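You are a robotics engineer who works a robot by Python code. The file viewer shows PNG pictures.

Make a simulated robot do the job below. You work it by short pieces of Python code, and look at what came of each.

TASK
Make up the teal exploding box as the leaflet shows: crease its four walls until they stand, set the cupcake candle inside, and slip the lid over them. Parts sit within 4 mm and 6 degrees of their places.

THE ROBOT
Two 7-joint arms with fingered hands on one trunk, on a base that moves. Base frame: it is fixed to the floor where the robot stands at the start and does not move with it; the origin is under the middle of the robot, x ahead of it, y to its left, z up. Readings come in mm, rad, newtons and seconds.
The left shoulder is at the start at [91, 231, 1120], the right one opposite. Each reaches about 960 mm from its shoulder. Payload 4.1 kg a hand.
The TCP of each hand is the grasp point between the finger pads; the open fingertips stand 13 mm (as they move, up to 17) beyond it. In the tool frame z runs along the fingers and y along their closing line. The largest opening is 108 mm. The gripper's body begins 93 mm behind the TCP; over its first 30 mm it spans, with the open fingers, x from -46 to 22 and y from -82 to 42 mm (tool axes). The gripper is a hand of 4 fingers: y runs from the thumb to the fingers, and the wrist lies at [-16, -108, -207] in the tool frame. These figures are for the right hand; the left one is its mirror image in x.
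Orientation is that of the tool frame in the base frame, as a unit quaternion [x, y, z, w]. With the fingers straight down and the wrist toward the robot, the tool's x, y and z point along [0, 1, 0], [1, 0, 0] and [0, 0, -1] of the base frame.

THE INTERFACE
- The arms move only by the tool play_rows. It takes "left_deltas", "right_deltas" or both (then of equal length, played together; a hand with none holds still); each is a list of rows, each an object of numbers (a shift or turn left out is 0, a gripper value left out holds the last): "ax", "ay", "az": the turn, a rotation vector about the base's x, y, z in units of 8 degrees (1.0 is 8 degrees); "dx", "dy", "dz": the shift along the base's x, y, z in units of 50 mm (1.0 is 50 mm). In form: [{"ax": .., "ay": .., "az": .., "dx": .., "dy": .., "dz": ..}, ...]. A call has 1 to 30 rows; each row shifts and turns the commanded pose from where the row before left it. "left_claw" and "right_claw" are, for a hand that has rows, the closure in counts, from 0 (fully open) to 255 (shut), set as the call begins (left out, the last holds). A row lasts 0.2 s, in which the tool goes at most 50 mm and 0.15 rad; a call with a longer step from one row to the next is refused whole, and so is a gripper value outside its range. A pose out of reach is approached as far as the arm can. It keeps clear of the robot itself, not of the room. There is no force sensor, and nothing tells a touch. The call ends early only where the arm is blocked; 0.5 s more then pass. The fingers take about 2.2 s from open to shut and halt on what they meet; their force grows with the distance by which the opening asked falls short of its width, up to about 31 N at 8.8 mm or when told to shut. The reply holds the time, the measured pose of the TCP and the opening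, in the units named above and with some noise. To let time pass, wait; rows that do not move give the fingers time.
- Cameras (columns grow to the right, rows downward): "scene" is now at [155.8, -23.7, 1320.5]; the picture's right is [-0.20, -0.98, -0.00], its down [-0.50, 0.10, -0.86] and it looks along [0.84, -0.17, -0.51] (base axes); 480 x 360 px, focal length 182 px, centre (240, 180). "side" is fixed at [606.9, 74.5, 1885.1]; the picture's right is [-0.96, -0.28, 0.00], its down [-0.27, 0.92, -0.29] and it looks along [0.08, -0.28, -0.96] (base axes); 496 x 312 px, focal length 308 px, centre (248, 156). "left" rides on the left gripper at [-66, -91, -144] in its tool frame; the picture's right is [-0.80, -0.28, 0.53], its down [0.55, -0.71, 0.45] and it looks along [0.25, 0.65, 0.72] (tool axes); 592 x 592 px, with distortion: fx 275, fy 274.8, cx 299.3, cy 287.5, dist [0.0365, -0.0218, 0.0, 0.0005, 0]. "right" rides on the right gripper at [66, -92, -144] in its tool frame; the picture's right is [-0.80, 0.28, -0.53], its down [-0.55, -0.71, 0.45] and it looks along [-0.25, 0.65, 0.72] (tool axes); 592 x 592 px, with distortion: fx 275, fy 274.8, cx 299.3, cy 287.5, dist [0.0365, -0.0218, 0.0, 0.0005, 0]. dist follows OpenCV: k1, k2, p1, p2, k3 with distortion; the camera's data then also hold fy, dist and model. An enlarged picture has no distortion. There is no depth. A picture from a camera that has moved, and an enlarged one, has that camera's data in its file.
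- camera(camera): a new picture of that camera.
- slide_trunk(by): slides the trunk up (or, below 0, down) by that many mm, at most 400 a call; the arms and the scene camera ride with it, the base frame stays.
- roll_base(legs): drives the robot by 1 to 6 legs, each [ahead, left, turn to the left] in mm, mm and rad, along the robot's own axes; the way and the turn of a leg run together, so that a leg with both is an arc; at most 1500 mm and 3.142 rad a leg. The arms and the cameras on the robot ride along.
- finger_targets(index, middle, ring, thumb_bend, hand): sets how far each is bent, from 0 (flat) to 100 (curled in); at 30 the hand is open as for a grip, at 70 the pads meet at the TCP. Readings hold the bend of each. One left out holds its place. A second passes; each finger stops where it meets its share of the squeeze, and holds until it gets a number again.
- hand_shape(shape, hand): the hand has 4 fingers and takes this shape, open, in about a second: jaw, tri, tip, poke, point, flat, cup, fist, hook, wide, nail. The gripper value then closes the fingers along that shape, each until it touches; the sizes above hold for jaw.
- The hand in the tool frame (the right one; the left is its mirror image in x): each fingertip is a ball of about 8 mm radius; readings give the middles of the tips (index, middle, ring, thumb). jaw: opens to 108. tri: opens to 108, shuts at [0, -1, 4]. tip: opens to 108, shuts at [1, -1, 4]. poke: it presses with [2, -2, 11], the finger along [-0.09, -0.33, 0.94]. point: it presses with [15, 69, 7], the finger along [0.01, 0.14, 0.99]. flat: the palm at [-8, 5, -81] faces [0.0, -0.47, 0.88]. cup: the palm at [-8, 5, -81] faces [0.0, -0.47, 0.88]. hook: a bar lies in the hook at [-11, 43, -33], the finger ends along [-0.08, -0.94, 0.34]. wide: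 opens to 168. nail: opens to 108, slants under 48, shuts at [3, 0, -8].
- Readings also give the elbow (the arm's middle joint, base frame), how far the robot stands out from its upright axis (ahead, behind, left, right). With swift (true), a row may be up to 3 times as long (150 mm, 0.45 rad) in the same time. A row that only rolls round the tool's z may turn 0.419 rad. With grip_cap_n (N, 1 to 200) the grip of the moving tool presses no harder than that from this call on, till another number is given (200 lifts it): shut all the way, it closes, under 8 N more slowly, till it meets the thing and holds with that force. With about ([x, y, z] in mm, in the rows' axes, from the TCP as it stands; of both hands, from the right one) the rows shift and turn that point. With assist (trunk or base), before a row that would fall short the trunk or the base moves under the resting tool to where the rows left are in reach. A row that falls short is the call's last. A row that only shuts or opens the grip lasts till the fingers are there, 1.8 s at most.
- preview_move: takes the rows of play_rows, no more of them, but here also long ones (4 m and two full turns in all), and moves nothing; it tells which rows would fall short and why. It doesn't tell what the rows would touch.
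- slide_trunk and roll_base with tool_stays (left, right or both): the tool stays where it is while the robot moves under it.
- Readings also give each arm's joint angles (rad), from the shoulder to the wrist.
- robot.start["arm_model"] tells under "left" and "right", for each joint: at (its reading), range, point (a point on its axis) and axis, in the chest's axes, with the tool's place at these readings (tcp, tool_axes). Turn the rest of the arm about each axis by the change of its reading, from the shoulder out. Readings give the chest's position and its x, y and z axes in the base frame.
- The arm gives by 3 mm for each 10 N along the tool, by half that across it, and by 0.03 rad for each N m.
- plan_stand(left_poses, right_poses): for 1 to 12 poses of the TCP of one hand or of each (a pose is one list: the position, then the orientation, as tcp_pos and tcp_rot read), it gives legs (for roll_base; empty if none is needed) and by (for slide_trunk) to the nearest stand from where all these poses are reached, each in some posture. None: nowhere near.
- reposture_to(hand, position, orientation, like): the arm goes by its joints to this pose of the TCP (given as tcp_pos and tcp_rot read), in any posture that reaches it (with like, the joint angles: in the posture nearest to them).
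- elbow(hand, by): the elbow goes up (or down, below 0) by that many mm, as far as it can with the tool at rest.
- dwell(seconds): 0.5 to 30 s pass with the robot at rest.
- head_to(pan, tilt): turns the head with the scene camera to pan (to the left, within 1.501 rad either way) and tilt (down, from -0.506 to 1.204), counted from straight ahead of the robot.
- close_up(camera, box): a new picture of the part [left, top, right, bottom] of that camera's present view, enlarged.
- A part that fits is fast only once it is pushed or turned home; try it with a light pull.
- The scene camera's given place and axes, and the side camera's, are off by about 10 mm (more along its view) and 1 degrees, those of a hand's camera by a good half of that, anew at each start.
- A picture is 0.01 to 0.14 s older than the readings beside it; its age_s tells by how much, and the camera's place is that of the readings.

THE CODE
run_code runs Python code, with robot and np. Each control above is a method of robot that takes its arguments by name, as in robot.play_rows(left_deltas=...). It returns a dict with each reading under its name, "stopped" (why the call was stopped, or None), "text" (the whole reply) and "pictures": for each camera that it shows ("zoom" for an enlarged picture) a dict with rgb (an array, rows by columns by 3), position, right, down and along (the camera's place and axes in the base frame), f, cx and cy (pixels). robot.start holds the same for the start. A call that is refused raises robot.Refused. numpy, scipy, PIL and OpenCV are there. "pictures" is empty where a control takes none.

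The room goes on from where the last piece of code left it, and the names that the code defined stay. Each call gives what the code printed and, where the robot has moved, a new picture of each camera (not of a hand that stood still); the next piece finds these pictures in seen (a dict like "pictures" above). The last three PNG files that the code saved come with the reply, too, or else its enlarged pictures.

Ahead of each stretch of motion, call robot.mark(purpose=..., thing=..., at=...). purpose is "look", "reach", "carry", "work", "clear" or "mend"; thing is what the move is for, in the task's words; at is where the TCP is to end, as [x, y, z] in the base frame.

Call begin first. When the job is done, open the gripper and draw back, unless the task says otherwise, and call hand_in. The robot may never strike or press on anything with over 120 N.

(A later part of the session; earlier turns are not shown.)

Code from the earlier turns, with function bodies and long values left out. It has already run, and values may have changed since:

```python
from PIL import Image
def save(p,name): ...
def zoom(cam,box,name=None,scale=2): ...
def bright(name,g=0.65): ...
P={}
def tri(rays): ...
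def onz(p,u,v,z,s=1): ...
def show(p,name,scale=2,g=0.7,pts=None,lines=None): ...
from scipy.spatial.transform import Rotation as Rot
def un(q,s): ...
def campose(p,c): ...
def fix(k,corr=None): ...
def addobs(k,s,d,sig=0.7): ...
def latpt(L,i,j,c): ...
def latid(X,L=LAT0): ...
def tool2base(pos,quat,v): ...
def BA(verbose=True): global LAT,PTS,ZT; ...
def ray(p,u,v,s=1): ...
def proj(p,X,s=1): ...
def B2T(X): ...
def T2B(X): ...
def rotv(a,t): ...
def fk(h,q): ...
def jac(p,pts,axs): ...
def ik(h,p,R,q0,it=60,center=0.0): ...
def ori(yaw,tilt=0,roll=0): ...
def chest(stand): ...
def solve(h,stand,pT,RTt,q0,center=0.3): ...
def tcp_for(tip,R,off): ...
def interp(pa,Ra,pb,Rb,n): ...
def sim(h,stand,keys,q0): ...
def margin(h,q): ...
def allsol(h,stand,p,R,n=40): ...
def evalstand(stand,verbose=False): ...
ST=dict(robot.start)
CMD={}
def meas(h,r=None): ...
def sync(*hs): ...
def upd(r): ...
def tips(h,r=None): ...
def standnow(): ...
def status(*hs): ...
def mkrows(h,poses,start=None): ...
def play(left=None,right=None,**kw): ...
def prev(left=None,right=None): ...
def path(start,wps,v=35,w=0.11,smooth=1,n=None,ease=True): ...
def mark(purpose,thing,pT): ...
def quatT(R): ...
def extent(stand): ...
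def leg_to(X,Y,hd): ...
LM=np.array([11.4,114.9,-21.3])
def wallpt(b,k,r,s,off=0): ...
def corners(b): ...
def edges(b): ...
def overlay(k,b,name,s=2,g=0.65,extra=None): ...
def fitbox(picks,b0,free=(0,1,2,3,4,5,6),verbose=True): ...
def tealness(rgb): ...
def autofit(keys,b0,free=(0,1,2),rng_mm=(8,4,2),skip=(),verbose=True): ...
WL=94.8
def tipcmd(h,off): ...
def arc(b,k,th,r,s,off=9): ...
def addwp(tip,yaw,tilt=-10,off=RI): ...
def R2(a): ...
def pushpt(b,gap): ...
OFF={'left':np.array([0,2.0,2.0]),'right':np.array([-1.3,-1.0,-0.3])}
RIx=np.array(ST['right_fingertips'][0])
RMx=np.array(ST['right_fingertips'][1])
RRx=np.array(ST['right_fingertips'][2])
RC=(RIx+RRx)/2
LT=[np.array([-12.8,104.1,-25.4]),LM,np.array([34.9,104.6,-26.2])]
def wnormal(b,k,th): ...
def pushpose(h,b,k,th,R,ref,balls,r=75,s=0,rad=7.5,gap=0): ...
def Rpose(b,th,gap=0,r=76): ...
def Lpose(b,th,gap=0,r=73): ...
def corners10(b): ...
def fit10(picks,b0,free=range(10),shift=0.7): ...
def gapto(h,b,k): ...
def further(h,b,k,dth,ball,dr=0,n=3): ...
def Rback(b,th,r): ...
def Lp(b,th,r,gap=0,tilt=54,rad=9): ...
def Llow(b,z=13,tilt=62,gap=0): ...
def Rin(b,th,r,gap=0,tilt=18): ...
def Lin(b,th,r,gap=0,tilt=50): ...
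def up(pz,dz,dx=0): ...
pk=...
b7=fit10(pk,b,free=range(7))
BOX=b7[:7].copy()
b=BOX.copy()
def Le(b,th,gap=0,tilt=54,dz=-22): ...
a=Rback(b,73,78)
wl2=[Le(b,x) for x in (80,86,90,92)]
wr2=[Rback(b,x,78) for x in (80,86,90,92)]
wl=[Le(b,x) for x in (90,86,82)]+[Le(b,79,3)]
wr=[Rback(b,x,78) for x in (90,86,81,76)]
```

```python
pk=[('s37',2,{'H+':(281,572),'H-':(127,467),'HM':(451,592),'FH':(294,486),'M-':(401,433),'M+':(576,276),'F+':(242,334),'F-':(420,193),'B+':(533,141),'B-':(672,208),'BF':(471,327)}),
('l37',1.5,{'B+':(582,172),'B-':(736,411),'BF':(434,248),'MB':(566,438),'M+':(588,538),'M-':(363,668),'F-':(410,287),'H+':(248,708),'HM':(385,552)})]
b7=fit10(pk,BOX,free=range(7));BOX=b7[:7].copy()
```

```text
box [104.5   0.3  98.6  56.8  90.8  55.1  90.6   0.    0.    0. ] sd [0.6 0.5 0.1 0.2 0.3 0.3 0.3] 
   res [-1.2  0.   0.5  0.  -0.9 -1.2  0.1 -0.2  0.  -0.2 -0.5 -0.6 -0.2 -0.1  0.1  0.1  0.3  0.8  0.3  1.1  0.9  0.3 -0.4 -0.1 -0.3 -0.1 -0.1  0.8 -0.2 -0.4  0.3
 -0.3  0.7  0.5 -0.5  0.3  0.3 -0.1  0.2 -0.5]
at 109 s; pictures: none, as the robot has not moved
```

```python
b=BOX.copy()
YL,YR=-58,92
LC=(LT[0]+LM)/2
def RS(b,th,r,gap=0,tilt=None):
    R=ori(YR,np.interp(th,[55,100,130],[17,12,14]) if tilt is None else tilt);return pushpose('right',b,2,th,R,RC,[RIx,RMx,RRx],r=r,rad=10,gap=gap)
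def LS(b,th,r,gap=0,tilt=None):
    R=ori(YL,np.interp(th,[55,100,130],[20,20,24]) if tilt is None else tilt);return pushpose('left',b,0,th,R,LC,LT,r=r,rad=9.5,gap=gap)
SN=standnow()
sim('left',SN,[('start',*LS(b,55,78,8)),('105',*LS(b,105,75)),('low',*LS(b,100,35)),('131',*LS(b,131,68))],np.array(ST['left_joint angles']))
sim('right',SN,[('start',*RS(b,55,80,8)),('105',*RS(b,105,75)),('131',*RS(b,131,68)),('low',*RS(b,100,35))],np.array(ST['right_joint angles']))
LTH=np.array([-14.1,52.9,-30.2]);RTH=np.array([14.5,52.8,-29.6])
for n,(p,R) in [('s',LS(b,55,78,8)),('low',LS(b,100,35)),('131',LS(b,131,68))]: print('L',n,[(p+R@x).round().tolist() for x in LT+[LTH]])
for n,(p,R) in [('s',RS(b,55,80,8)),('low',RS(b,100,35)),('131',RS(b,131,68))]: print('R',n,[(p+R@x).round().tolist() for x in [RIx,RMx,RRx,RTH]])
print({k:v.round().tolist() for k,v in corners(b).items()})
```

```text
left start err 0.0 [ 1.14  1.29 -1.46  1.85 -1.83  0.93 -2.55] elbow [ 43. 538. 436.] wrist [ 27. 237. 297.]
   left 105 err 0.0 [ 1.27  1.15 -1.49  1.7  -1.74  0.99 -2.56] elbow [ 56. 473. 440.] wrist [ 39. 164. 322.]
   left low err 0.0 [ 1.23  1.14 -1.54  1.7  -1.81  0.91 -2.53] elbow [ 55. 478. 426.] wrist [ 36. 180. 281.]
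   left 131 err 0.0 [ 1.3   1.05 -1.52  1.57 -1.68  1.03 -2.62] elbow [ 58. 436. 432.] wrist [ 51. 126. 313.]
   right start err 133.3 [ 1.37  0.12 -1.1   0.56  1.58 -1.5  -1.67] elbow [-302. -106.  357.] wrist [  20. -210.  296.]
   right 105 err 128.1 [ 1.38  0.07 -1.02  0.56  1.58 -1.53 -1.62] elbow [-293.  -88.  356.] wrist [  35. -176.  302.]
   right 131 err 100.2 [ 1.37  0.03 -1.05  0.56  1.57 -1.49 -1.59] elbow [-288.  -75.  350.] wrist [  42. -150.  288.]
   right low err 119.2 [ 1.32  0.07 -1.05  0.56  1.58 -1.49 -1.65] elbow [-300.  -91.  337.] wrist [  24. -183.  265.]
L s [[75.0, 105.0, 54.0], [101.0, 110.0, 47.0], [116.0, 130.0, 55.0], [50.0, 144.0, 76.0]]
L low [[84.0, 48.0, 38.0], [109.0, 53.0, 31.0], [125.0, 72.0, 39.0], [58.0, 86.0, 60.0]]
L 131 [[90.0, 8.0, 61.0], [115.0, 14.0, 53.0], [131.0, 33.0, 62.0], [65.0, 46.0, 86.0]]
R s [[99.0, -110.0, 55.0], [121.0, -119.0, 40.0], [146.0, -107.0, 55.0], [98.0, -158.0, 73.0]]
R low [[90.0, -55.0, 37.0], [113.0, -62.0, 21.0], [138.0, -51.0, 37.0], [90.0, -104.0, 51.0]]
R 131 [[84.0, -15.0, 60.0], [107.0, -23.0, 45.0], [132.0, -11.0, 60.0], [84.0, -64.0, 76.0]]
{'H+': [45.0, 94.0, 80.0], 'H-': [134.0, 107.0, 80.0], 'HM': [49.0, 42.0, 0.0], 'M+': [64.0, -51.0, 95.0], 'M-': [50.0, 37.0, 95.0], 'MB': [63.0, -55.0, 0.0], 'B+': [164.0, -95.0, 78.0], 'B-': [76.0, -109.0, 78.0], 'BF': [160.0, -41.0, 0.0], 'F+': [146.0, 52.0, 95.0], 'F-': [159.0, -37.0, 95.0], 'FH': [146.0, 56.0, 0.0]}
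at 109 s; pictures: none, as the robot has not moved
```

```python
def ev2(stand,yl,yr,verbose=False):
    global YL,YR
    YL,YR=yl,yr;ms=[]
    q=np.array([1.2,1.1,-1.5,1.7,-1.7,1.0,-2.5])
    for n,(p,R) in [('Ls',LS(b,55,78,8)),('L131',LS(b,131,68)),('Llidplace',(np.array([104,0,90.]),ori(8.6))),('Lover',(np.array([250,500,340.]),ori(0))),('Llid',(np.array([453,692,15.]),ori(0)))]:
        q,e,pts=solve('left',stand,p,R,q,0.3);ms.append(margin('left',q)-e/20)
        if verbose: print('  ',n,q,round(ms[-1],2),pts[3].round(),pts[4].round(),pts[5].round())
    q=np.array([1.1,0.4,-1.0,1.2,1.4,-1.3,-0.8])
    for n,(p,R) in [('Rs',RS(b,55,80,8)),('R131',RS(b,131,68)),('Rcupplace',(np.array([104,0,40.]),ori(53.6))),('Rcup',(np.array([82,170,40.]),ori(35)))]:
        q,e,pts=solve('right',stand,p,R,q,0.3);ms.append(margin('right',q)-e/20)
        if verbose: print('  ',n,q,round(ms[-1],2),pts[3].round(),pts[4].round(),pts[5].round())
    return min(ms)
res=[]
for X in (-470,-420,-370):
  for Y in (240,310,380):
    for hd in (-38,-28,-18):
      for dz in (110,190):
        res.append((round(ev2((X,Y,hd,dz),-50,70),2),(X,Y,hd,dz)))
res.sort(reverse=True);print(res[:16])
for m,s in res[:2]: print(s);ev2(s,-50,70,True)
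```

```text
[(np.float64(0.36), (-370, 380, -28, 110)), (np.float64(0.3), (-370, 380, -28, 190)), (np.float64(0.3), (-370, 380, -38, 110)), (np.float64(0.27), (-370, 380, -18, 110)), (np.float64(0.23), (-370, 380, -38, 190)), (np.float64(0.23), (-370, 310, -38, 190)), (np.float64(0.2), (-370, 380, -18, 190)), (np.float64(0.2), (-420, 380, -28, 110)), (np.float64(0.16), (-420, 380, -38, 110)), (np.float64(0.14), (-420, 380, -18, 110)), (np.float64(0.09), (-370, 310, -18, 110)), (np.float64(0.09), (-370, 310, -28, 110)), (np.float64(0.09), (-370, 240, -38, 190)), (np.float64(0.03), (-420, 380, -28, 190)), (np.float64(0.01), (-420, 380, -38, 190)), (np.float64(-0.03), (-370, 310, -38, 110))]
(-370, 380, -28, 110)
   Ls [ 1.54  0.64 -1.72  1.99 -2.01  1.08 -1.71] 0.52 [196. 453. 455.] [170. 357. 408.] [ 10. 228. 297.]
   L131 [ 1.6   0.45 -1.7   1.61 -1.74  1.05 -1.98] 0.85 [171. 382. 458.] [166. 280. 417.] [ 36. 116. 312.]
   Llidplace [ 1.78  0.09 -1.86  1.21 -1.78  1.37 -0.96] 0.49 [ 82. 261. 482.] [ 88. 159. 441.] [ -5.  -0. 297.]
   Lover [ 1.32  1.79 -1.02  2.15 -1.8   1.41 -1.91] 0.36 [ 46. 834. 550.] [111. 747. 569.] [142. 516. 547.]
   Llid [ 0.74  1.49 -1.32  1.21 -1.75  0.42 -2.49] 0.51 [ 96. 814. 415.] [194. 816. 365.] [345. 708. 222.]
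   Rs [ 1.    0.92 -1.01  1.41  1.64 -1.34 -1.12] 0.67 [-262. -216.  337.] [-154. -231.  322.] [  76. -258.  286.]
   R131 [ 0.98  0.96 -1.06  1.73  1.62 -1.23 -0.85] 0.78 [-280. -224.  339.] [-171. -208.  324.] [  57. -172.  291.]
   Rcupplace [ 0.85  0.84 -1.01  1.84  1.42 -0.97 -0.44] 0.68 [-274. -200.  278.] [-170. -166.  265.] [ 53. -97. 247.]
   Rcup [ 0.82  0.64 -1.24  2.12  0.66 -1.06  0.52] 0.39 [-236. -149.  225.] [-161.  -69.  213.] [  3.  95. 247.]
(-370, 380, -28, 190)
   Ls [ 1.4   0.56 -1.77  1.89 -2.17  1.04 -1.7 ] 0.63 [191. 445. 472.] [166. 353. 417.] [ 10. 228. 297.]
   L131 [ 1.48  0.37 -1.76  1.51 -1.85  0.98 -1.96] 0.78 [164. 370. 483.] [161. 273. 432.] [ 36. 116. 312.]
   Llidplace [ 1.63  0.01 -1.89  1.09 -1.89  1.33 -0.95] 0.41 [ 75. 254. 495.] [ 84. 155. 447.] [ -5.  -0. 297.]
   Lover [ 1.16  1.75 -1.07  2.22 -1.97  1.3  -1.78] 0.3 [ 58. 832. 610.] [121. 741. 607.] [142. 516. 547.]
   Llid [ 0.72  1.34 -1.43  1.03 -1.72  0.28 -2.51] 0.49 [113. 788. 446.] [205. 798. 387.] [345. 708. 222.]
   Rs [ 0.9   0.8  -0.98  1.27  1.54 -1.29 -1.21] 0.72 [-253. -194.  365.] [-148. -215.  339.] [  76. -258.  286.]
   R131 [ 0.86  0.86 -1.05  1.61  1.51 -1.19 -0.93] 0.82 [-277. -204.  365.] [-170. -194.  340.] [  57. -172.  291.]
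   Rcupplace [ 0.73  0.73 -0.99  1.69  1.34 -0.94 -0.57] 0.82 [-278. -171.  305.] [-173. -146.  282.] [ 53. -97. 247.]
   Rcup [ 0.6   0.52 -1.15  1.96  0.57 -1.03  0.3 ] 0.55 [-276. -102.  230.] [-190.  -34.  216.] [  3.  95. 247.]
at 109 s; pictures: none, as the robot has not moved
```

```python
YL,YR=-52,75
Rl=ori(-42,26);Rr=ori(36,15)
wl=path(CMD['left'],[up(CMD['left'],50,4),(tcp_for([150,70,135],ori(-15,40),LM),ori(-15,40)),(tcp_for([105,130,130],Rl,LM),Rl)],v=30,w=0.12,smooth=0.6)
wr=path(CMD['right'],[up(CMD['right'],45,-8),(tcp_for([40,-70,135],ori(22,13),RC),ori(22,13)),(tcp_for([75,-125,128],Rr,RC),Rr)],n=len(wl),smooth=0.6)
r=prev(left=wl,right=wr)
if 'every row' in r['text']:
    mark('reach','teal box side walls',wl[-1][0]);r=play(left=wl,right=wr);status()
    leg=leg_to(-375,375,-28);print(leg)
    r=upd(robot.roll_base(legs=[leg],tool_stays='both'));print(r['text'][:300]);status()
```

```text
every row is in reach
left T [ 12.2 197.3 163.9] err [-1.5  0.5  2.7] rot err deg [0.01 0.02 0.05] open 0.0 bend [0.0, 0.0, 0.0, 71.0]
    q [ 1.21  1.33 -1.25  1.92 -1.69  1.28 -2.29] elbow [ 39. 543. 463.] tips [[81.6, 116.8, 142.7], [104.2, 130.5, 133.0], [114.5, 152.5, 141.2], [48.0, 146.2, 167.8]]
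right T [ -21.1 -179.   129.2] err [-1.8  0.4 -0.6] rot err deg [ 0.3  -0.07  0.09] open 35.6 bend [0.0, 10.0, 0.0, 71.0]
    q [ 1.16  0.42 -0.85  1.28  1.27 -1.43 -0.41] elbow [-397. -201.  313.] tips [[58.3, -106.2, 128.1], [63.8, -129.6, 112.3], [87.6, -142.1, 126.7], [17.7, -132.8, 144.4]]
stand [-549.2  315.6  -40.3  111.3] clock 112.6
[110.95051827328977, 147.29519465838706, 0.21542373296839254]
clock: 116.7
left_tcp_pos: [493.5, -374.1, 944.8]
left_tcp_rot: [0.858, 0.461, -0.108, -0.199]
left_opening: 0.0
left_shape: flat
left_bend: [0.0, 0.0, 0.0, 71.0]
left_fingertips: [[-13.5, 104.1, -27.2], [11.8, 115.2, -21.8], [35.1, 105.3, -26.1], [-14.1, 52.9, -30.2]]
left_joint angles: [1.414, 0.7
left T [  6.5 192.3 164.8] err [-7.2 -4.5  3.6] rot err deg [ 0.04  0.2  -0.19] open 0.0 bend [0.0, 0.0, 0.0, 71.0]
    q [ 1.41  0.72 -1.3   2.01 -1.8   1.47 -1.81] elbow [191. 485. 432.] tips [[75.5, 111.5, 143.3], [98.1, 125.1, 133.5], [108.5, 147.1, 141.7], [42.0, 141.1, 168.6]]
right T [ -29.1 -185.8  127.2] err [-9.7 -6.5 -2.6] rot err deg [-0.2  -0.2  -0.11] open 35.6 bend [0.0, 10.0, 0.0, 71.0]
    q [ 0.64  1.11 -0.56  1.99  1.41 -1.41 -0.29] elbow [-405. -244.  302.] tips [[50.1, -112.0, 126.1], [56.1, -136.9, 110.1], [79.8, -149.4, 124.6], [9.9, -139.6, 142.1]]
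stand [-383.1  373.4  -28.   109. ] clock 116.7
at 117 s; pictures: scene, right, left, side
```

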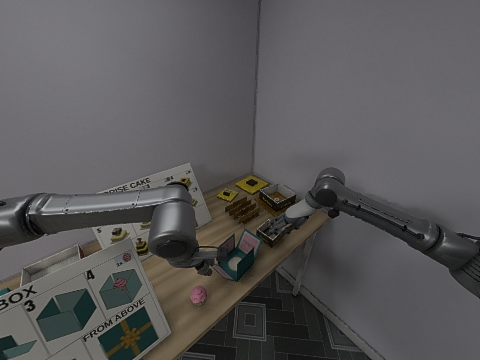

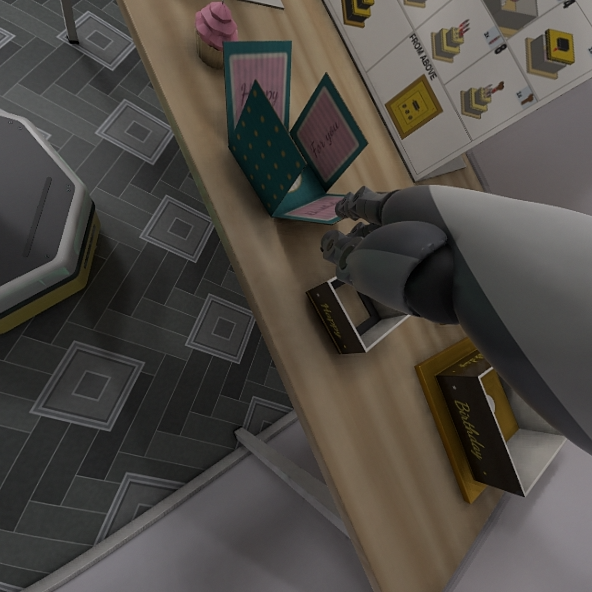

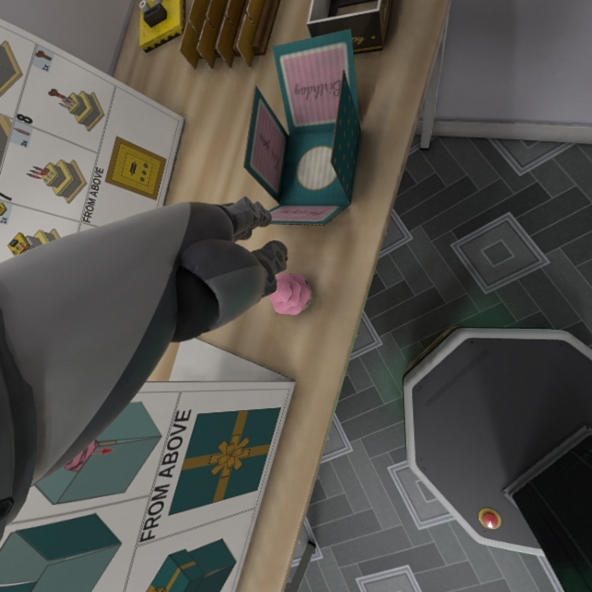

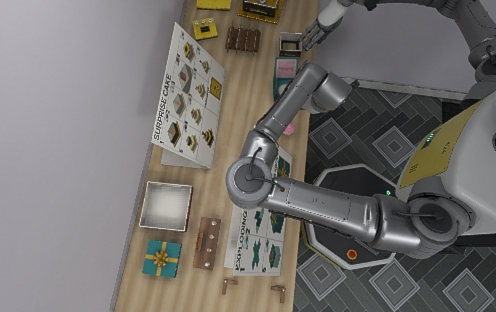

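```python
sync();OFF={'left':np.zeros(3),'right':np.zeros(3)}
b=BOX.copy()
a=LS(b,57,80,8);wl=path(CMD['left'],[(a[0]+[0,16,45],a[1]),(a[0]+[0,12,12],a[1]),a],v=20,w=0.1,smooth=0.4)
a=RS(b,55,82,8);wr=path(CMD['right'],[(a[0]+[0,-17,42],a[1]),(a[0]+[0,-14,12],a[1]),a],v=20,w=0.13,smooth=0.4)
print([(x[0]+x[1]@LT[0]).round().tolist() for x in wl]);print([(x[0]+x[1]@RIx).round().tolist() for x in wr]);print([(x[0]+x[1]@RRx).round().tolist() for x in wr])
r=prev(left=wl+[LS(b,105,75),LS(b,100,35),LS(b,131,68)],right=wr+[RS(b,105,75),RS(b,131,68),RS(b,100,35)])
P['s38']=zoom('scene',[185,220,275,315]);P['l38']=zoom('left',[200,20,400,330]);P['r38']=zoom('right',[180,0,400,240])
overlay('s38',BOX,'a.png',2,0.55,extra=[[81.6,170,67.7]]);overlay('l38',BOX,'b.png',1.5,extra=[[81.6,170,67.7]]);overlay('r38',BOX,'c.png',1.5,0.55,extra=[[81.6,170,67.7]])
```

```text
[[76.0, 114.0, 136.0], [76.0, 116.0, 125.0], [76.0, 119.0, 114.0], [75.0, 121.0, 103.0], [76.0, 120.0, 87.0], [76.0, 116.0, 71.0], [76.0, 109.0, 63.0], [76.0, 106.0, 59.0]]
[[55.0, -113.0, 123.0], [63.0, -112.0, 119.0], [71.0, -113.0, 114.0], [78.0, -115.0, 110.0], [85.0, -117.0, 105.0], [91.0, -121.0, 101.0], [96.0, -125.0, 96.0], [99.0, -126.0, 83.0], [99.0, -122.0, 66.0], [99.0, -114.0, 57.0], [99.0, -110.0, 53.0]]
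[[86.0, -148.0, 124.0], [98.0, -145.0, 119.0], [109.0, -142.0, 115.0], [119.0, -140.0, 110.0], [127.0, -138.0, 106.0], [135.0, -137.0, 101.0], [142.0, -137.0, 96.0], [145.0, -136.0, 83.0], [145.0, -133.0, 66.0], [145.0, -124.0, 57.0], [145.0, -120.0, 53.0]]
every row is in reach
at 117 s; pictures: scene, side, a.png, b.png, c.png
```

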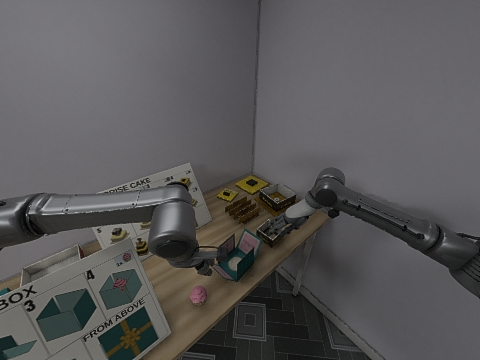

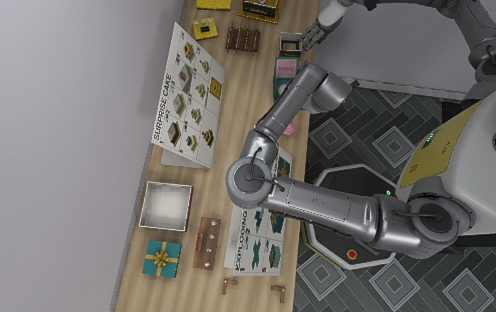

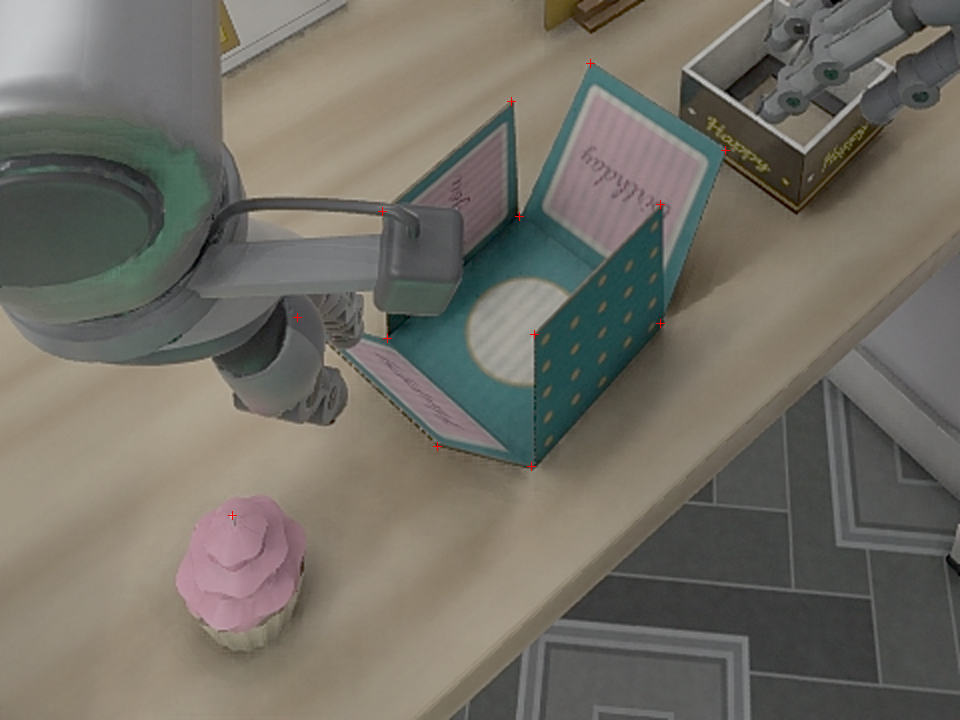

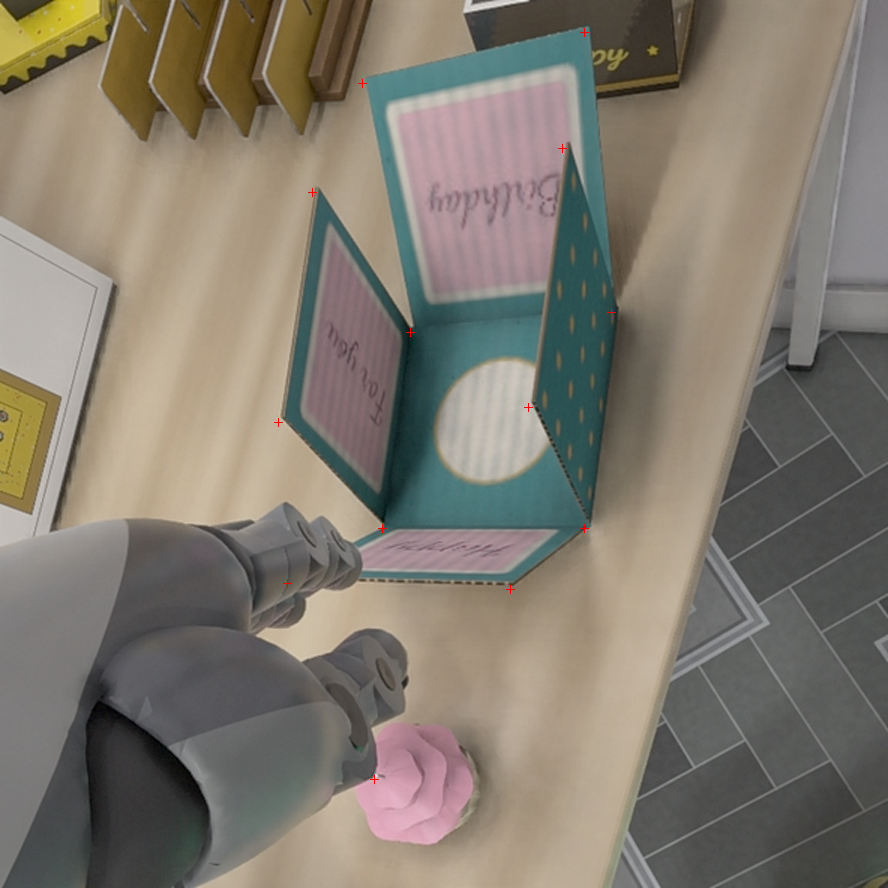

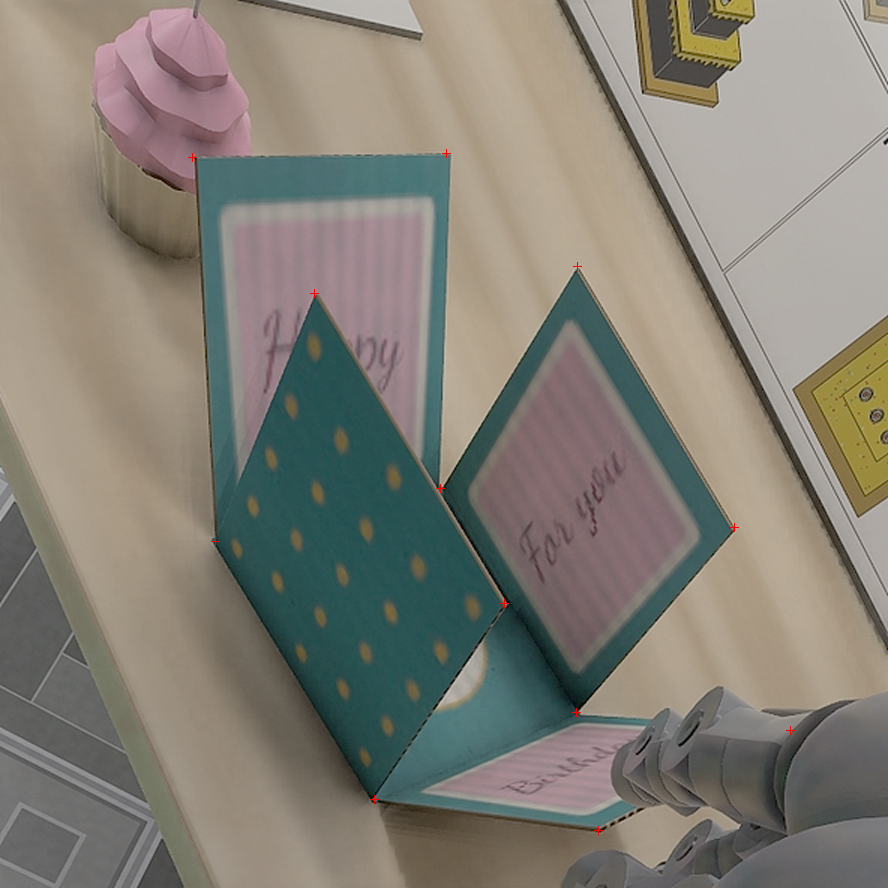

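```python
import inspect
print(BOX); print(len(wl),len(wr)); status()
```

```text
[104.46   0.28  98.55  56.79  90.78  55.06  90.57]
8 11
left T [  6.5 192.3 164.8] err [0. 0. 0.] rot err deg [0. 0. 0.] open 0.0 bend [0.0, 0.0, 0.0, 71.0]
    q [ 1.41  0.72 -1.3   2.01 -1.8   1.47 -1.81] elbow [191. 485. 432.] tips [[75.5, 111.5, 143.3], [98.1, 125.1, 133.5], [108.5, 147.1, 141.7], [42.0, 141.1, 168.6]]
right T [ -29.1 -185.8  127.2] err [0. 0. 0.] rot err deg [0. 0. 0.] open 35.6 bend [0.0, 10.0, 0.0, 71.0]
    q [ 0.64  1.11 -0.56  1.99  1.41 -1.41 -0.29] elbow [-405. -244.  302.] tips [[50.1, -112.0, 126.1], [56.1, -136.9, 110.1], [79.8, -149.4, 124.6], [9.9, -139.6, 142.1]]
stand [-383.1  373.4  -28.   109. ] clock 116.7
at 117 s; pictures: none, as the robot has not moved
```

```python
P['sN0']=zoom('scene',[185,220,275,315]); overlay('sN0',BOX,'a.png',s=2)
print([p.round(0).tolist() for p,R in wl]);print([p.round(0).tolist() for p,R in wr])
print(LS(BOX,57,80,8)[0],RS(BOX,55,82,8)[0])
r=robot.camera(camera='scene');Image.fromarray(r['pictures']['scene']['rgb']).resize((1440,1080),Image.BICUBIC).save('b.png')
r=robot.camera(camera='side');Image.fromarray(r['pictures']['side']['rgb']).resize((1488,936),Image.BICUBIC).save('c.png')
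```

```text
[[8.0, 195.0, 158.0], [13.0, 202.0, 143.0], [17.0, 208.0, 129.0], [20.0, 213.0, 114.0], [20.0, 211.0, 98.0], [20.0, 208.0, 83.0], [20.0, 201.0, 75.0], [20.0, 198.0, 71.0]]
[[-21.0, -189.0, 125.0], [-5.0, -196.0, 121.0], [12.0, -203.0, 117.0], [28.0, -210.0, 114.0], [45.0, -217.0, 110.0], [61.0, -224.0, 106.0], [77.0, -231.0, 102.0], [83.0, -232.0, 89.0], [83.0, -229.0, 71.0], [83.0, -221.0, 62.0], [83.0, -217.0, 59.0]]
[ 20.29 197.54  71.17] [  82.71 -216.58   58.66]
at 117 s; pictures: a.png, b.png, c.png
```

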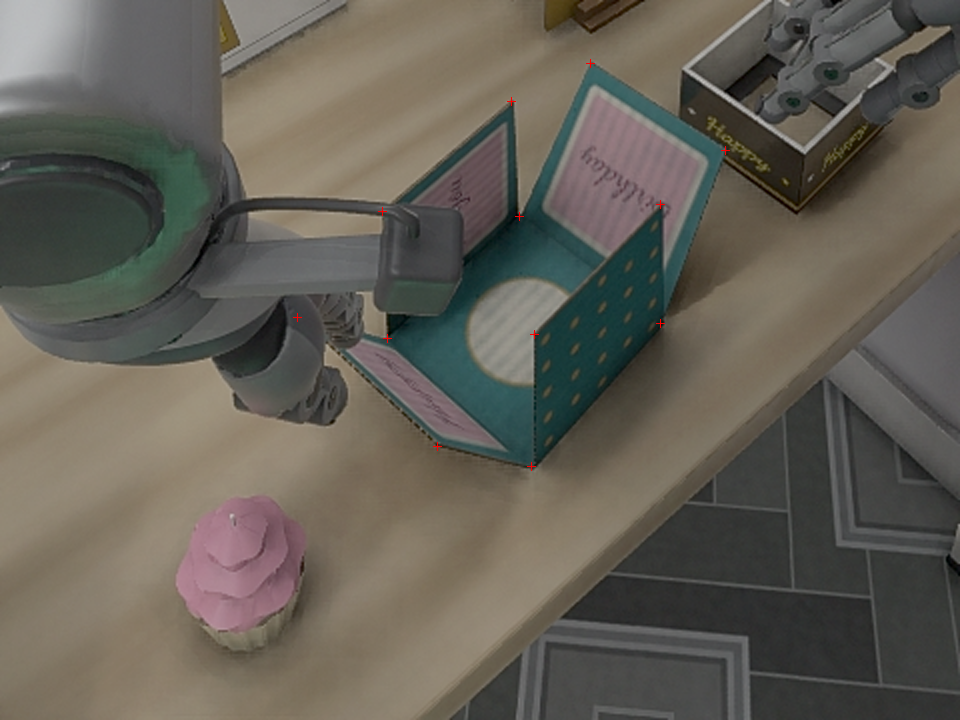

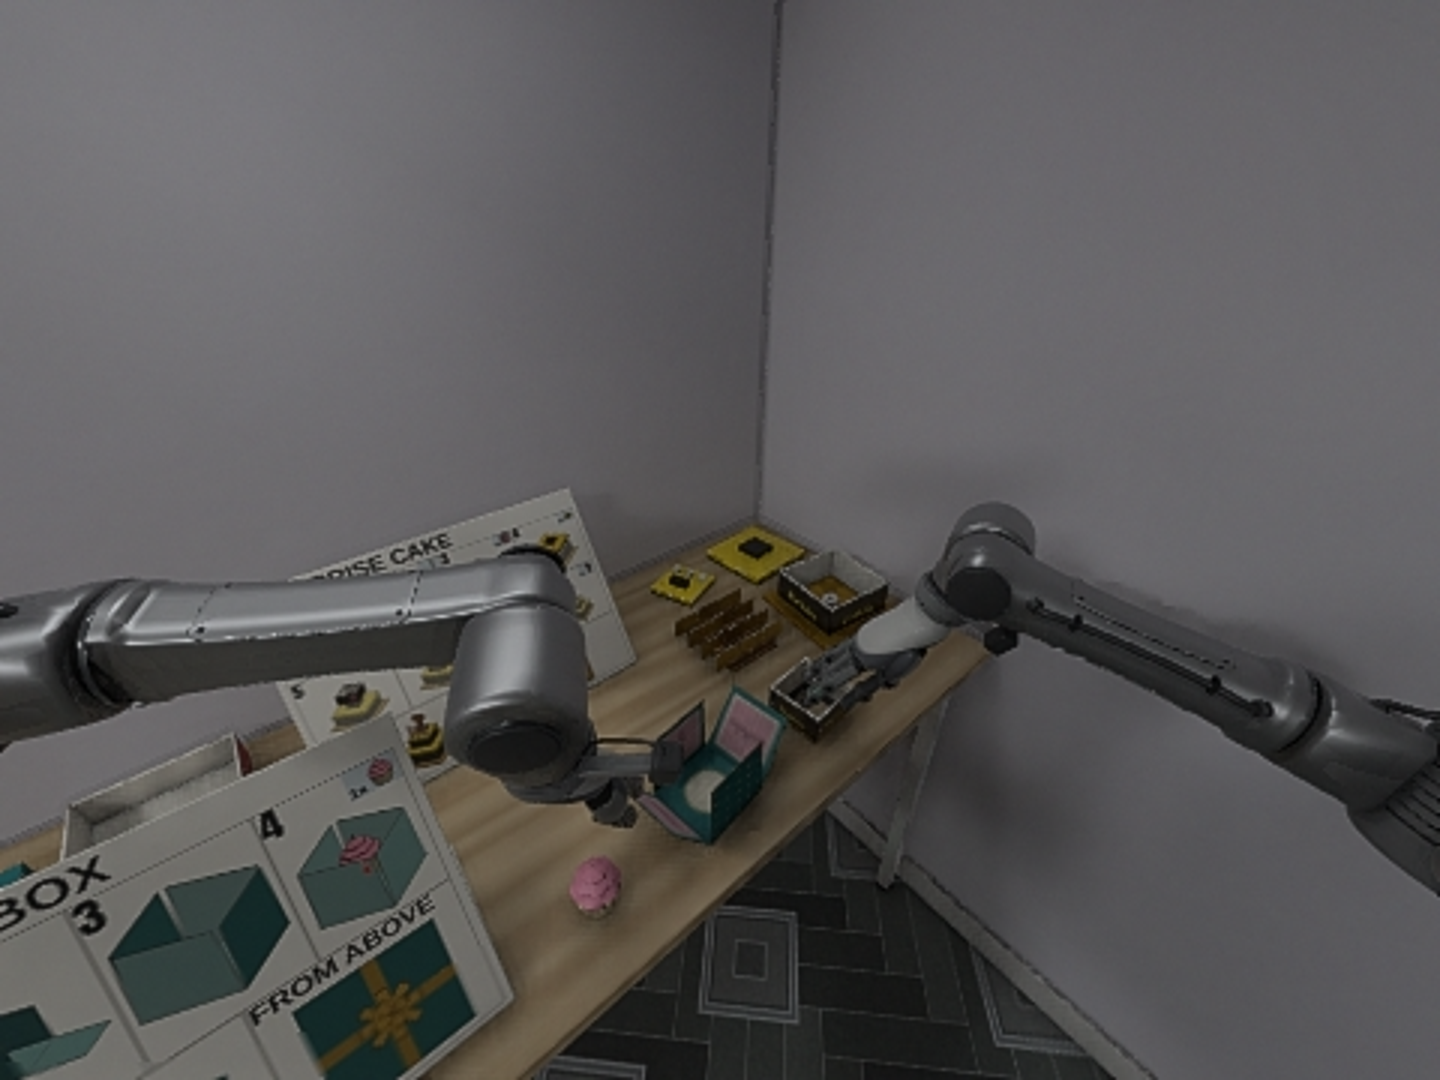

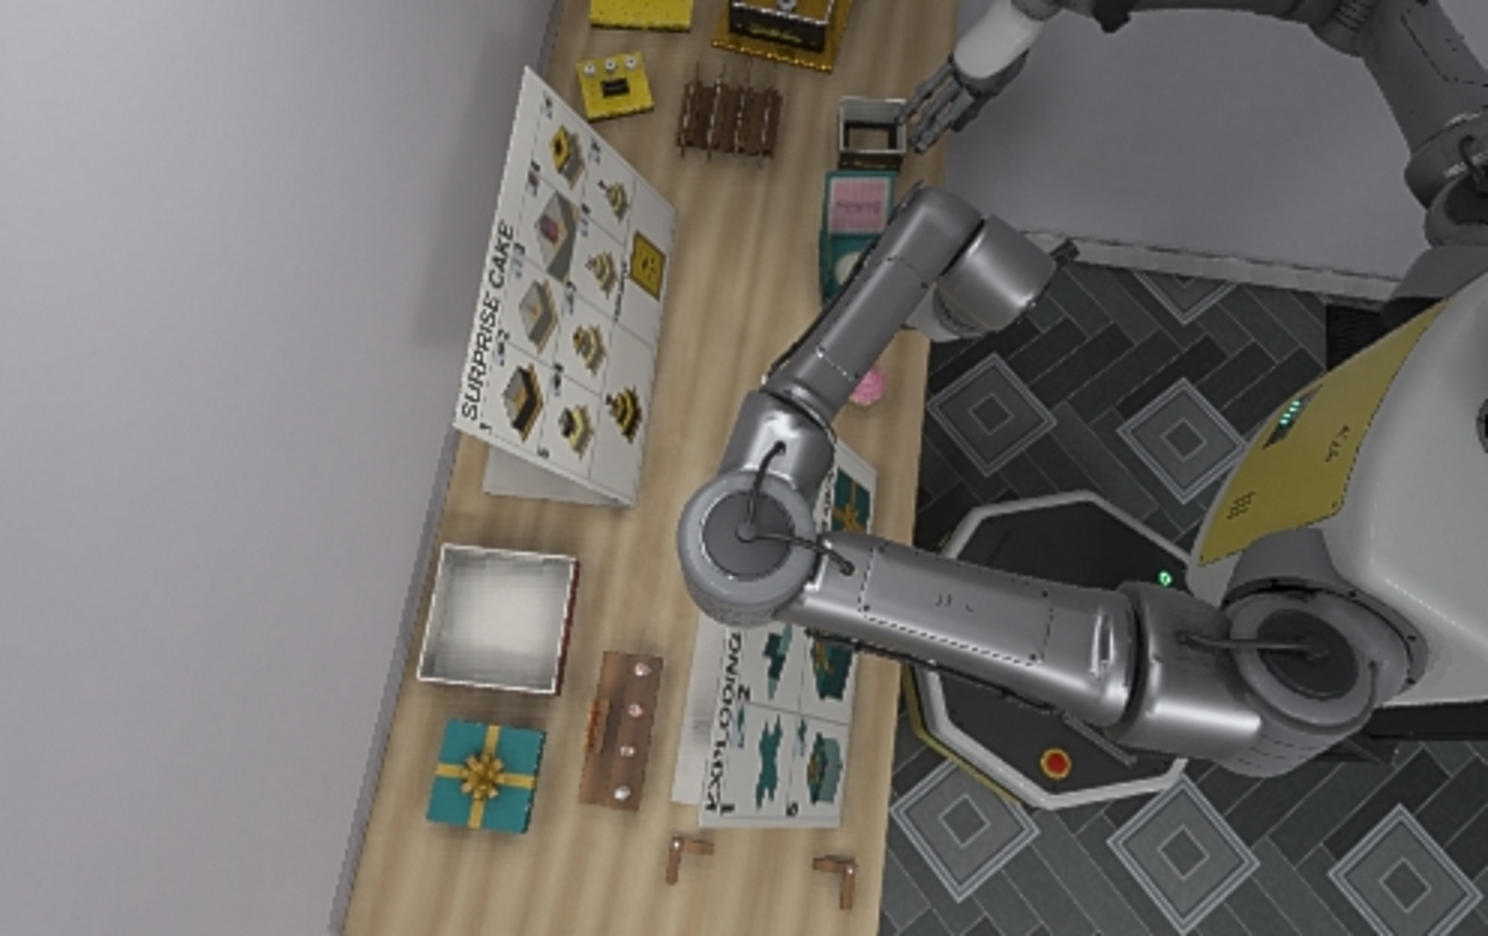

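```python
print('LT',LT,'LC',LC,'LTH',LTH);print(RIx,RMx,RRx,RC,RTH)
for p,R in wl[3:]: print('L',[(p+R@np.array(x)).round().tolist() for x in list(LT)+[LTH]])
for p,R in wr[4:]: print('R',[(p+R@np.array(x)).round().tolist() for x in [RIx,RMx,RRx,RTH]])
for th,r in [(57,80),(80,78),(105,75),(100,35),(131,68)]:
    p,R=LS(BOX,th,r);print('L',th,r,p.round(),[(p+R@np.array(x)).round().tolist() for x in list(LT)+[LTH]])
    p,R=RS(BOX,th,r);print('R',th,r,p.round(),[(p+R@np.array(x)).round().tolist() for x in [RIx,RMx,RRx,RTH]])
print({k:v.round(1).tolist() for k,v in corners(BOX).items()})
```

```text
LT [array([-12.8, 104.1, -25.4]), array([ 11.4, 114.9, -21.3]), array([ 34.9, 104.6, -26.2])] LC [ -0.7  109.5  -23.35] LTH [-14.1  52.9 -30.2]
[ 12.2 104.1 -25.9] [-9.9 99.3 -8.9] [-35.2 106.  -26.6] [-11.5  105.05 -26.25] [ 14.5  52.8 -29.6]
L [[75.0, 121.0, 103.0], [100.0, 129.0, 95.0], [113.0, 150.0, 103.0], [46.0, 157.0, 125.0]]
L [[76.0, 120.0, 87.0], [100.0, 128.0, 79.0], [114.0, 148.0, 87.0], [46.0, 155.0, 109.0]]
L [[76.0, 116.0, 71.0], [100.0, 124.0, 64.0], [114.0, 145.0, 72.0], [46.0, 152.0, 93.0]]
L [[76.0, 109.0, 63.0], [100.0, 117.0, 55.0], [114.0, 138.0, 63.0], [46.0, 145.0, 85.0]]
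L [[76.0, 106.0, 59.0], [100.0, 114.0, 52.0], [114.0, 135.0, 60.0], [46.0, 142.0, 81.0]]
R [[85.0, -117.0, 105.0], [100.0, -136.0, 90.0], [127.0, -138.0, 106.0], [60.0, -158.0, 123.0]]
R [[91.0, -121.0, 101.0], [108.0, -138.0, 86.0], [135.0, -137.0, 101.0], [70.0, -164.0, 119.0]]
R [[96.0, -125.0, 96.0], [115.0, -141.0, 81.0], [142.0, -137.0, 96.0], [80.0, -170.0, 115.0]]
R [[99.0, -126.0, 83.0], [118.0, -141.0, 68.0], [145.0, -136.0, 83.0], [84.0, -171.0, 101.0]]
R [[99.0, -122.0, 66.0], [118.0, -137.0, 51.0], [145.0, -133.0, 66.0], [84.0, -168.0, 84.0]]
R [[99.0, -114.0, 57.0], [118.0, -129.0, 42.0], [145.0, -124.0, 57.0], [84.0, -160.0, 75.0]]
R [[99.0, -110.0, 53.0], [118.0, -125.0, 38.0], [145.0, -120.0, 53.0], [84.0, -156.0, 72.0]]
L 57 80 [ 21. 191.  76.] [[77.0, 99.0, 64.0], [101.0, 107.0, 56.0], [115.0, 128.0, 64.0], [47.0, 135.0, 86.0]]
R 57 80 [  81. -207.   63.] [[97.0, -101.0, 58.0], [116.0, -115.0, 43.0], [144.0, -111.0, 58.0], [83.0, -146.0, 76.0]]
L 80 78 [ 26. 162.  90.] [[81.0, 70.0, 79.0], [106.0, 78.0, 71.0], [119.0, 99.0, 79.0], [51.0, 106.0, 101.0]]
R 80 78 [  77. -181.   74.] [[93.0, -75.0, 74.0], [112.0, -89.0, 58.0], [140.0, -85.0, 74.0], [78.0, -121.0, 90.0]]
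L 105 75 [ 31. 128.  92.] [[86.0, 36.0, 79.0], [111.0, 44.0, 72.0], [124.0, 65.0, 80.0], [57.0, 71.0, 102.0]]
R 105 75 [  72. -148.   74.] [[88.0, -41.0, 77.0], [108.0, -55.0, 62.0], [135.0, -52.0, 78.0], [73.0, -89.0, 92.0]]
L 100 35 [ 29. 141.  52.] [[84.0, 50.0, 40.0], [109.0, 58.0, 33.0], [122.0, 78.0, 41.0], [55.0, 85.0, 62.0]]
R 100 35 [  74. -162.   34.] [[90.0, -55.0, 38.0], [110.0, -69.0, 22.0], [137.0, -65.0, 38.0], [75.0, -102.0, 52.0]]
L 131 68 [36. 99. 82.] [[91.0, 8.0, 62.0], [115.0, 17.0, 54.0], [129.0, 37.0, 63.0], [62.0, 43.0, 88.0]]
R 131 68 [  68. -118.   62.] [[84.0, -11.0, 62.0], [103.0, -26.0, 47.0], [130.0, -22.0, 62.0], [69.0, -58.0, 78.0]]
{'H+': [45.2, 93.6, 79.5], 'H-': [133.6, 106.9, 79.5], 'HM': [48.7, 41.7, 0.2], 'M+': [63.7, -51.0, 95.0], 'M-': [50.4, 37.4, 95.0], 'MB': [63.1, -55.5, 0.2], 'B+': [164.1, -95.4, 77.9], 'B-': [75.6, -108.7, 77.9], 'BF': [160.2, -41.1, 0.2], 'F+': [145.5, 51.7, 95.0], 'F-': [158.8, -36.7, 95.0], 'FH': [145.8, 56.1, 0.2]}
at 117 s; pictures: none, as the robot has not moved
```

```python
def RS(b,th,r,gap=0,tilt=None,s=None):
    R=ori(YR,np.interp(th,[55,100,130],[17,12,14]) if tilt is None else tilt)
    s=np.interp(th,[55,130],[4,6]) if s is None else s
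    return pushpose('right',b,2,th,R,RC,[RIx,RMx,RRx],r=r,s=s,rad=10,gap=gap)
def resample(start,rows,n):
    K=[start]+list(rows);out=[]
    for x in np.linspace(0,len(rows),n+1)[1:]:
        i=min(int(x),len(rows)-1);f=x-i;a,b=K[i],K[i+1]
        out.append((a[0]+(b[0]-a[0])*f,Rot.from_rotvec(Rot.from_matrix(b[1]@a[1].T).as_rotvec()*f).as_matrix()@a[1]))
    return out
sh=RS(BOX,55,82,8)[0]-wr[-1][0]
wr2=[(p+sh*(i+1)/len(wr),R) for i,(p,R) in enumerate(wr)]
wl2=resample(CMD['left'],wl,len(wr2))
ths=[57,63,70,77,84,91,97,102,105]
pl=[LS(BOX,t,np.interp(t,[57,105],[79.5,74])) for t in ths]
pr=[RS(BOX,t-(1.5 if t<65 else 0),np.interp(t,[57,105],[81.5,75])) for t in ths]
print(prev(wl2+pl,wr2+pr))
mark('reach','second pair of walls',wl2[-1][0])
r=play(left=wl2,right=wr2)
status()
if not r.get('stopped') and all(np.linalg.norm(meas(h)[0]-CMD[h][0])<4 for h in ('left','right')):
    print(gapto('left',BOX,0),gapto('right',BOX,2))
P['sN1']=zoom('scene',[185,220,275,315]); overlay('sN1',BOX,'a.png',s=1.5)
```

```text
every row is in reach
{'stopped': None, 'text': 'every row is in reach\nleft fingertips at the last pose, as now bent (base frame): [[597.0, -515.0, 859.0], [620.0, -504.0, 850.0], [631.0, -482.0, 858.0], [562.0, -484.0, 880.0]]\nright fingertips at the last pose, as now bent (base frame): [[616.0, -589.0, 858.0], [639.0, -600.0, 842.0], [664.0, -592.0, 858.0], [609.0, -638.0, 873.0]]', 'every row is in reach': '', 'left fingertips at the last pose, as now bent (base frame)': [[597.0, -515.0, 859.0], [620.0, -504.0, 850.0], [631.0, -482.0, 858.0], [562.0, -484.0, 880.0]], 'right fingertips at the last pose, as now bent (base frame)': [[616.0, -589.0, 858.0], [639.0, -600.0, 842.0], [664.0, -592.0, 858.0], [609.0, -638.0, 873.0]], 'pictures': {}}
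left T [ 22.7 199.8  72.1] err [2.4 2.2 0.9] rot err deg [0.06 0.1  0.33] open 0.0 bend [0.0, 0.0, 0.0, 71.0]
    q [ 1.27  0.73 -1.4   2.03 -2.08  1.31 -1.93] elbow [187. 507. 378.] tips [[78.5, 107.4, 61.9], [103.7, 116.3, 53.0], [117.1, 136.9, 60.4], [48.9, 143.9, 82.3]]
right T [  89.6 -214.5   60.1] err [2.9 1.4 1.4] rot err deg [-0.09 -0.22  0.06] open 35.6 bend [0.0, 10.0, 0.0, 71.0]
    q [ 0.94  0.77 -0.76  1.33  1.47 -1.54 -1.21] elbow [-249. -195.  290.] tips [[104.3, -107.4, 55.1], [124.5, -123.5, 39.4], [150.9, -117.7, 53.5], [90.7, -153.6, 72.9]]
stand [-383.2  373.2  -28.   109. ] clock 119.9
([np.float64(16.9), np.float64(26.1), np.float64(37.4)], [np.float64(84.8), np.float64(80.1), np.float64(96.4)]) ([np.float64(15.5), np.float64(40.0), np.float64(30.4)], [np.float64(77.8), np.float64(75.8), np.float64(86.3)])
at 120 s; pictures: scene, right, left, side, a.png
```

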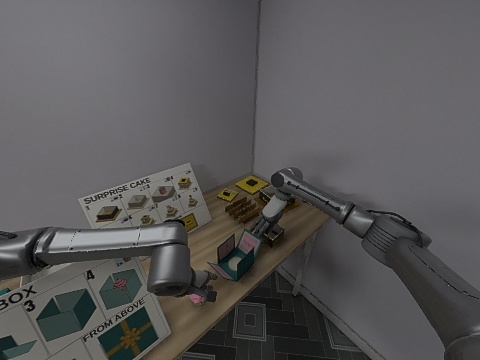

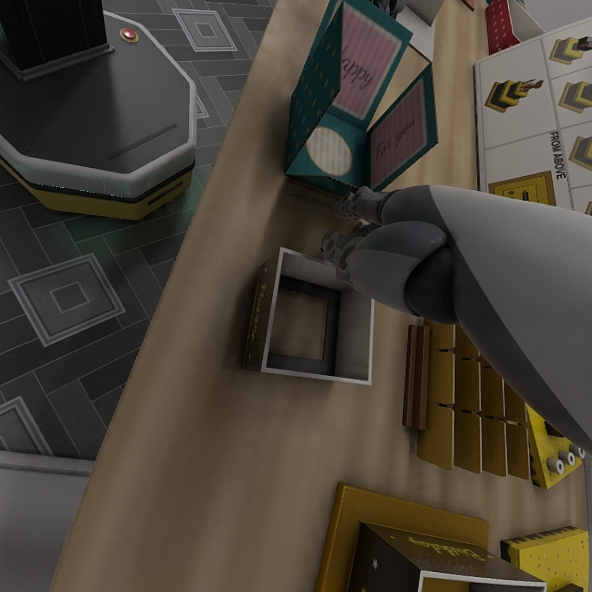

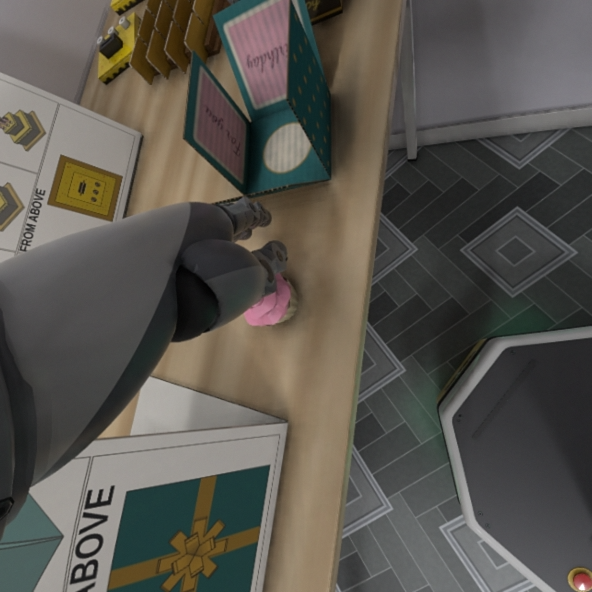

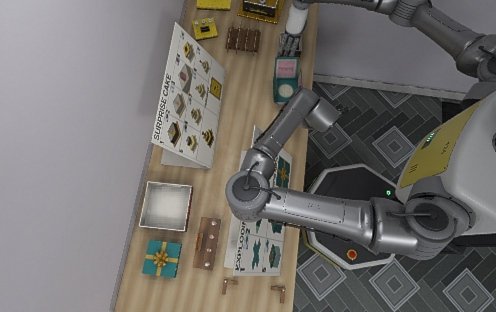

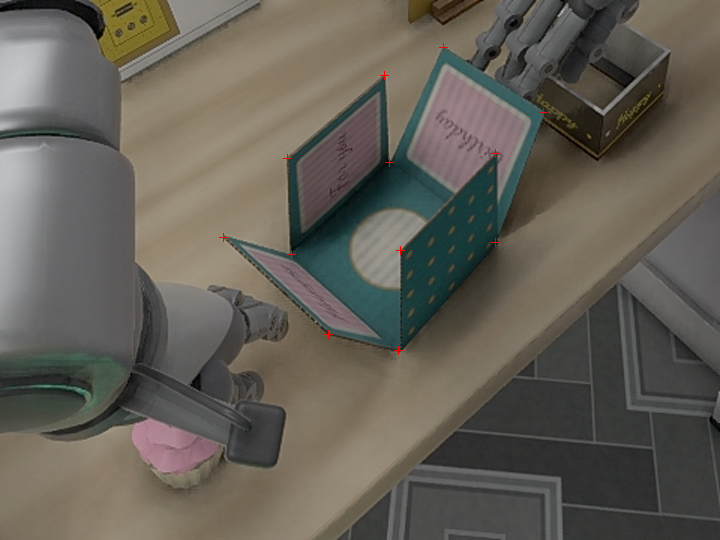

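```python
for h in ('left','right'): OFF[h]=meas(h)[0]-CMD[h][0]
ths=[57,63,70,77,84,91,97,102,105]
pl=[LS(BOX,t,np.interp(t,[57,105],[79.5,74])) for t in ths]
pr=[RS(BOX,t-(1.5 if t<65 else 0),np.interp(t,[57,105],[81.5,75])) for t in ths]
for (p,R),(q,S),t in zip(pl,pr,ths):
    b=np.array(BOX);b[3]=b[5]=t
    f=lambda pp,RR,k,balls,h:[(round(float((pp+OFF[h]+RR@np.array(x)-wallpt(b,k,0,0))@wnormal(b,k,t)),1),round(float((pp+OFF[h]+RR@np.array(x)-wallpt(b,k,0,0))@(wallpt(b,k,1,0)-wallpt(b,k,0,0))))) for x in balls]
    print(t,f(p,R,0,LT,'left'),f(q,S,2,[RIx,RMx,RRx],'right'))
```

```text
57 [(9.5, 81), (17.2, 78), (28.3, 94)] [(12.0, 76), (34.8, 73), (26.3, 86)]
63 [(9.5, 81), (16.7, 76), (29.6, 92)] [(12.0, 76), (34.3, 71), (27.2, 84)]
70 [(9.5, 81), (16.1, 75), (30.7, 89)] [(10.0, 77), (31.3, 68), (26.0, 83)]
77 [(9.5, 80), (15.4, 74), (31.6, 86)] [(10.0, 77), (30.0, 66), (26.6, 81)]
84 [(9.5, 80), (14.5, 73), (32.1, 83)] [(10.0, 77), (28.3, 63), (27.0, 79)]
91 [(9.5, 79), (13.6, 72), (32.3, 80)] [(10.0, 77), (26.4, 61), (27.1, 77)]
97 [(9.5, 79), (12.8, 71), (32.2, 77)] [(10.0, 77), (24.4, 60), (27.0, 75)]
102 [(9.5, 79), (12.1, 70), (31.9, 74)] [(10.0, 77), (22.8, 58), (26.8, 74)]
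105 [(9.5, 78), (11.7, 70), (31.7, 73)] [(10.0, 77), (21.9, 58), (26.6, 73)]
at 120 s; pictures: none, as the robot has not moved
```

```python
mark('work','second pair of walls',pl[-1][0])
r=play(left=pl,right=pr)
status()
b=np.array(BOX);b[3]=b[5]=105
print(gapto('left',b,0),gapto('right',b,2))
P['sN2']=zoom('scene',[185,220,275,315]); overlay('sN2',b,'a.png',s=1.5)
```

```text
left T [ 29.5 127.8  89.9] err [ 1.   2.2 -0.4] rot err deg [ 0.07 -0.11 -0.02] open 0.0 bend [0.0, 0.0, 0.0, 71.0]
    q [ 1.34  0.58 -1.37  1.81 -2.    1.32 -2.01] elbow [182. 451. 386.] tips [[84.8, 35.2, 78.6], [109.9, 44.1, 69.7], [123.5, 64.5, 77.3], [55.4, 71.7, 99.5]]
right T [  76.4 -148.5   74. ] err [1.6 0.4 1.3] rot err deg [-0.13 -0.21 -0.15] open 35.3 bend [0.0, 10.0, 0.0, 71.0]
    q [ 0.87  0.79 -0.72  1.57  1.51 -1.53 -1.04] elbow [-270. -199.  279.] tips [[92.3, -41.1, 76.6], [112.0, -56.2, 61.2], [138.2, -51.6, 76.3], [77.5, -88.8, 91.5]]
stand [-383.3  373.2  -28.   109. ] clock 122.1
([np.float64(8.9), np.float64(11.5), np.float64(31.0)], [np.float64(78.8), np.float64(68.9), np.float64(71.5)]) ([np.float64(10.1), np.float64(23.3), np.float64(26.6)], [np.float64(76.4), np.float64(56.9), np.float64(71.6)])
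at 122 s; pictures: scene, right, left, side, a.png
```

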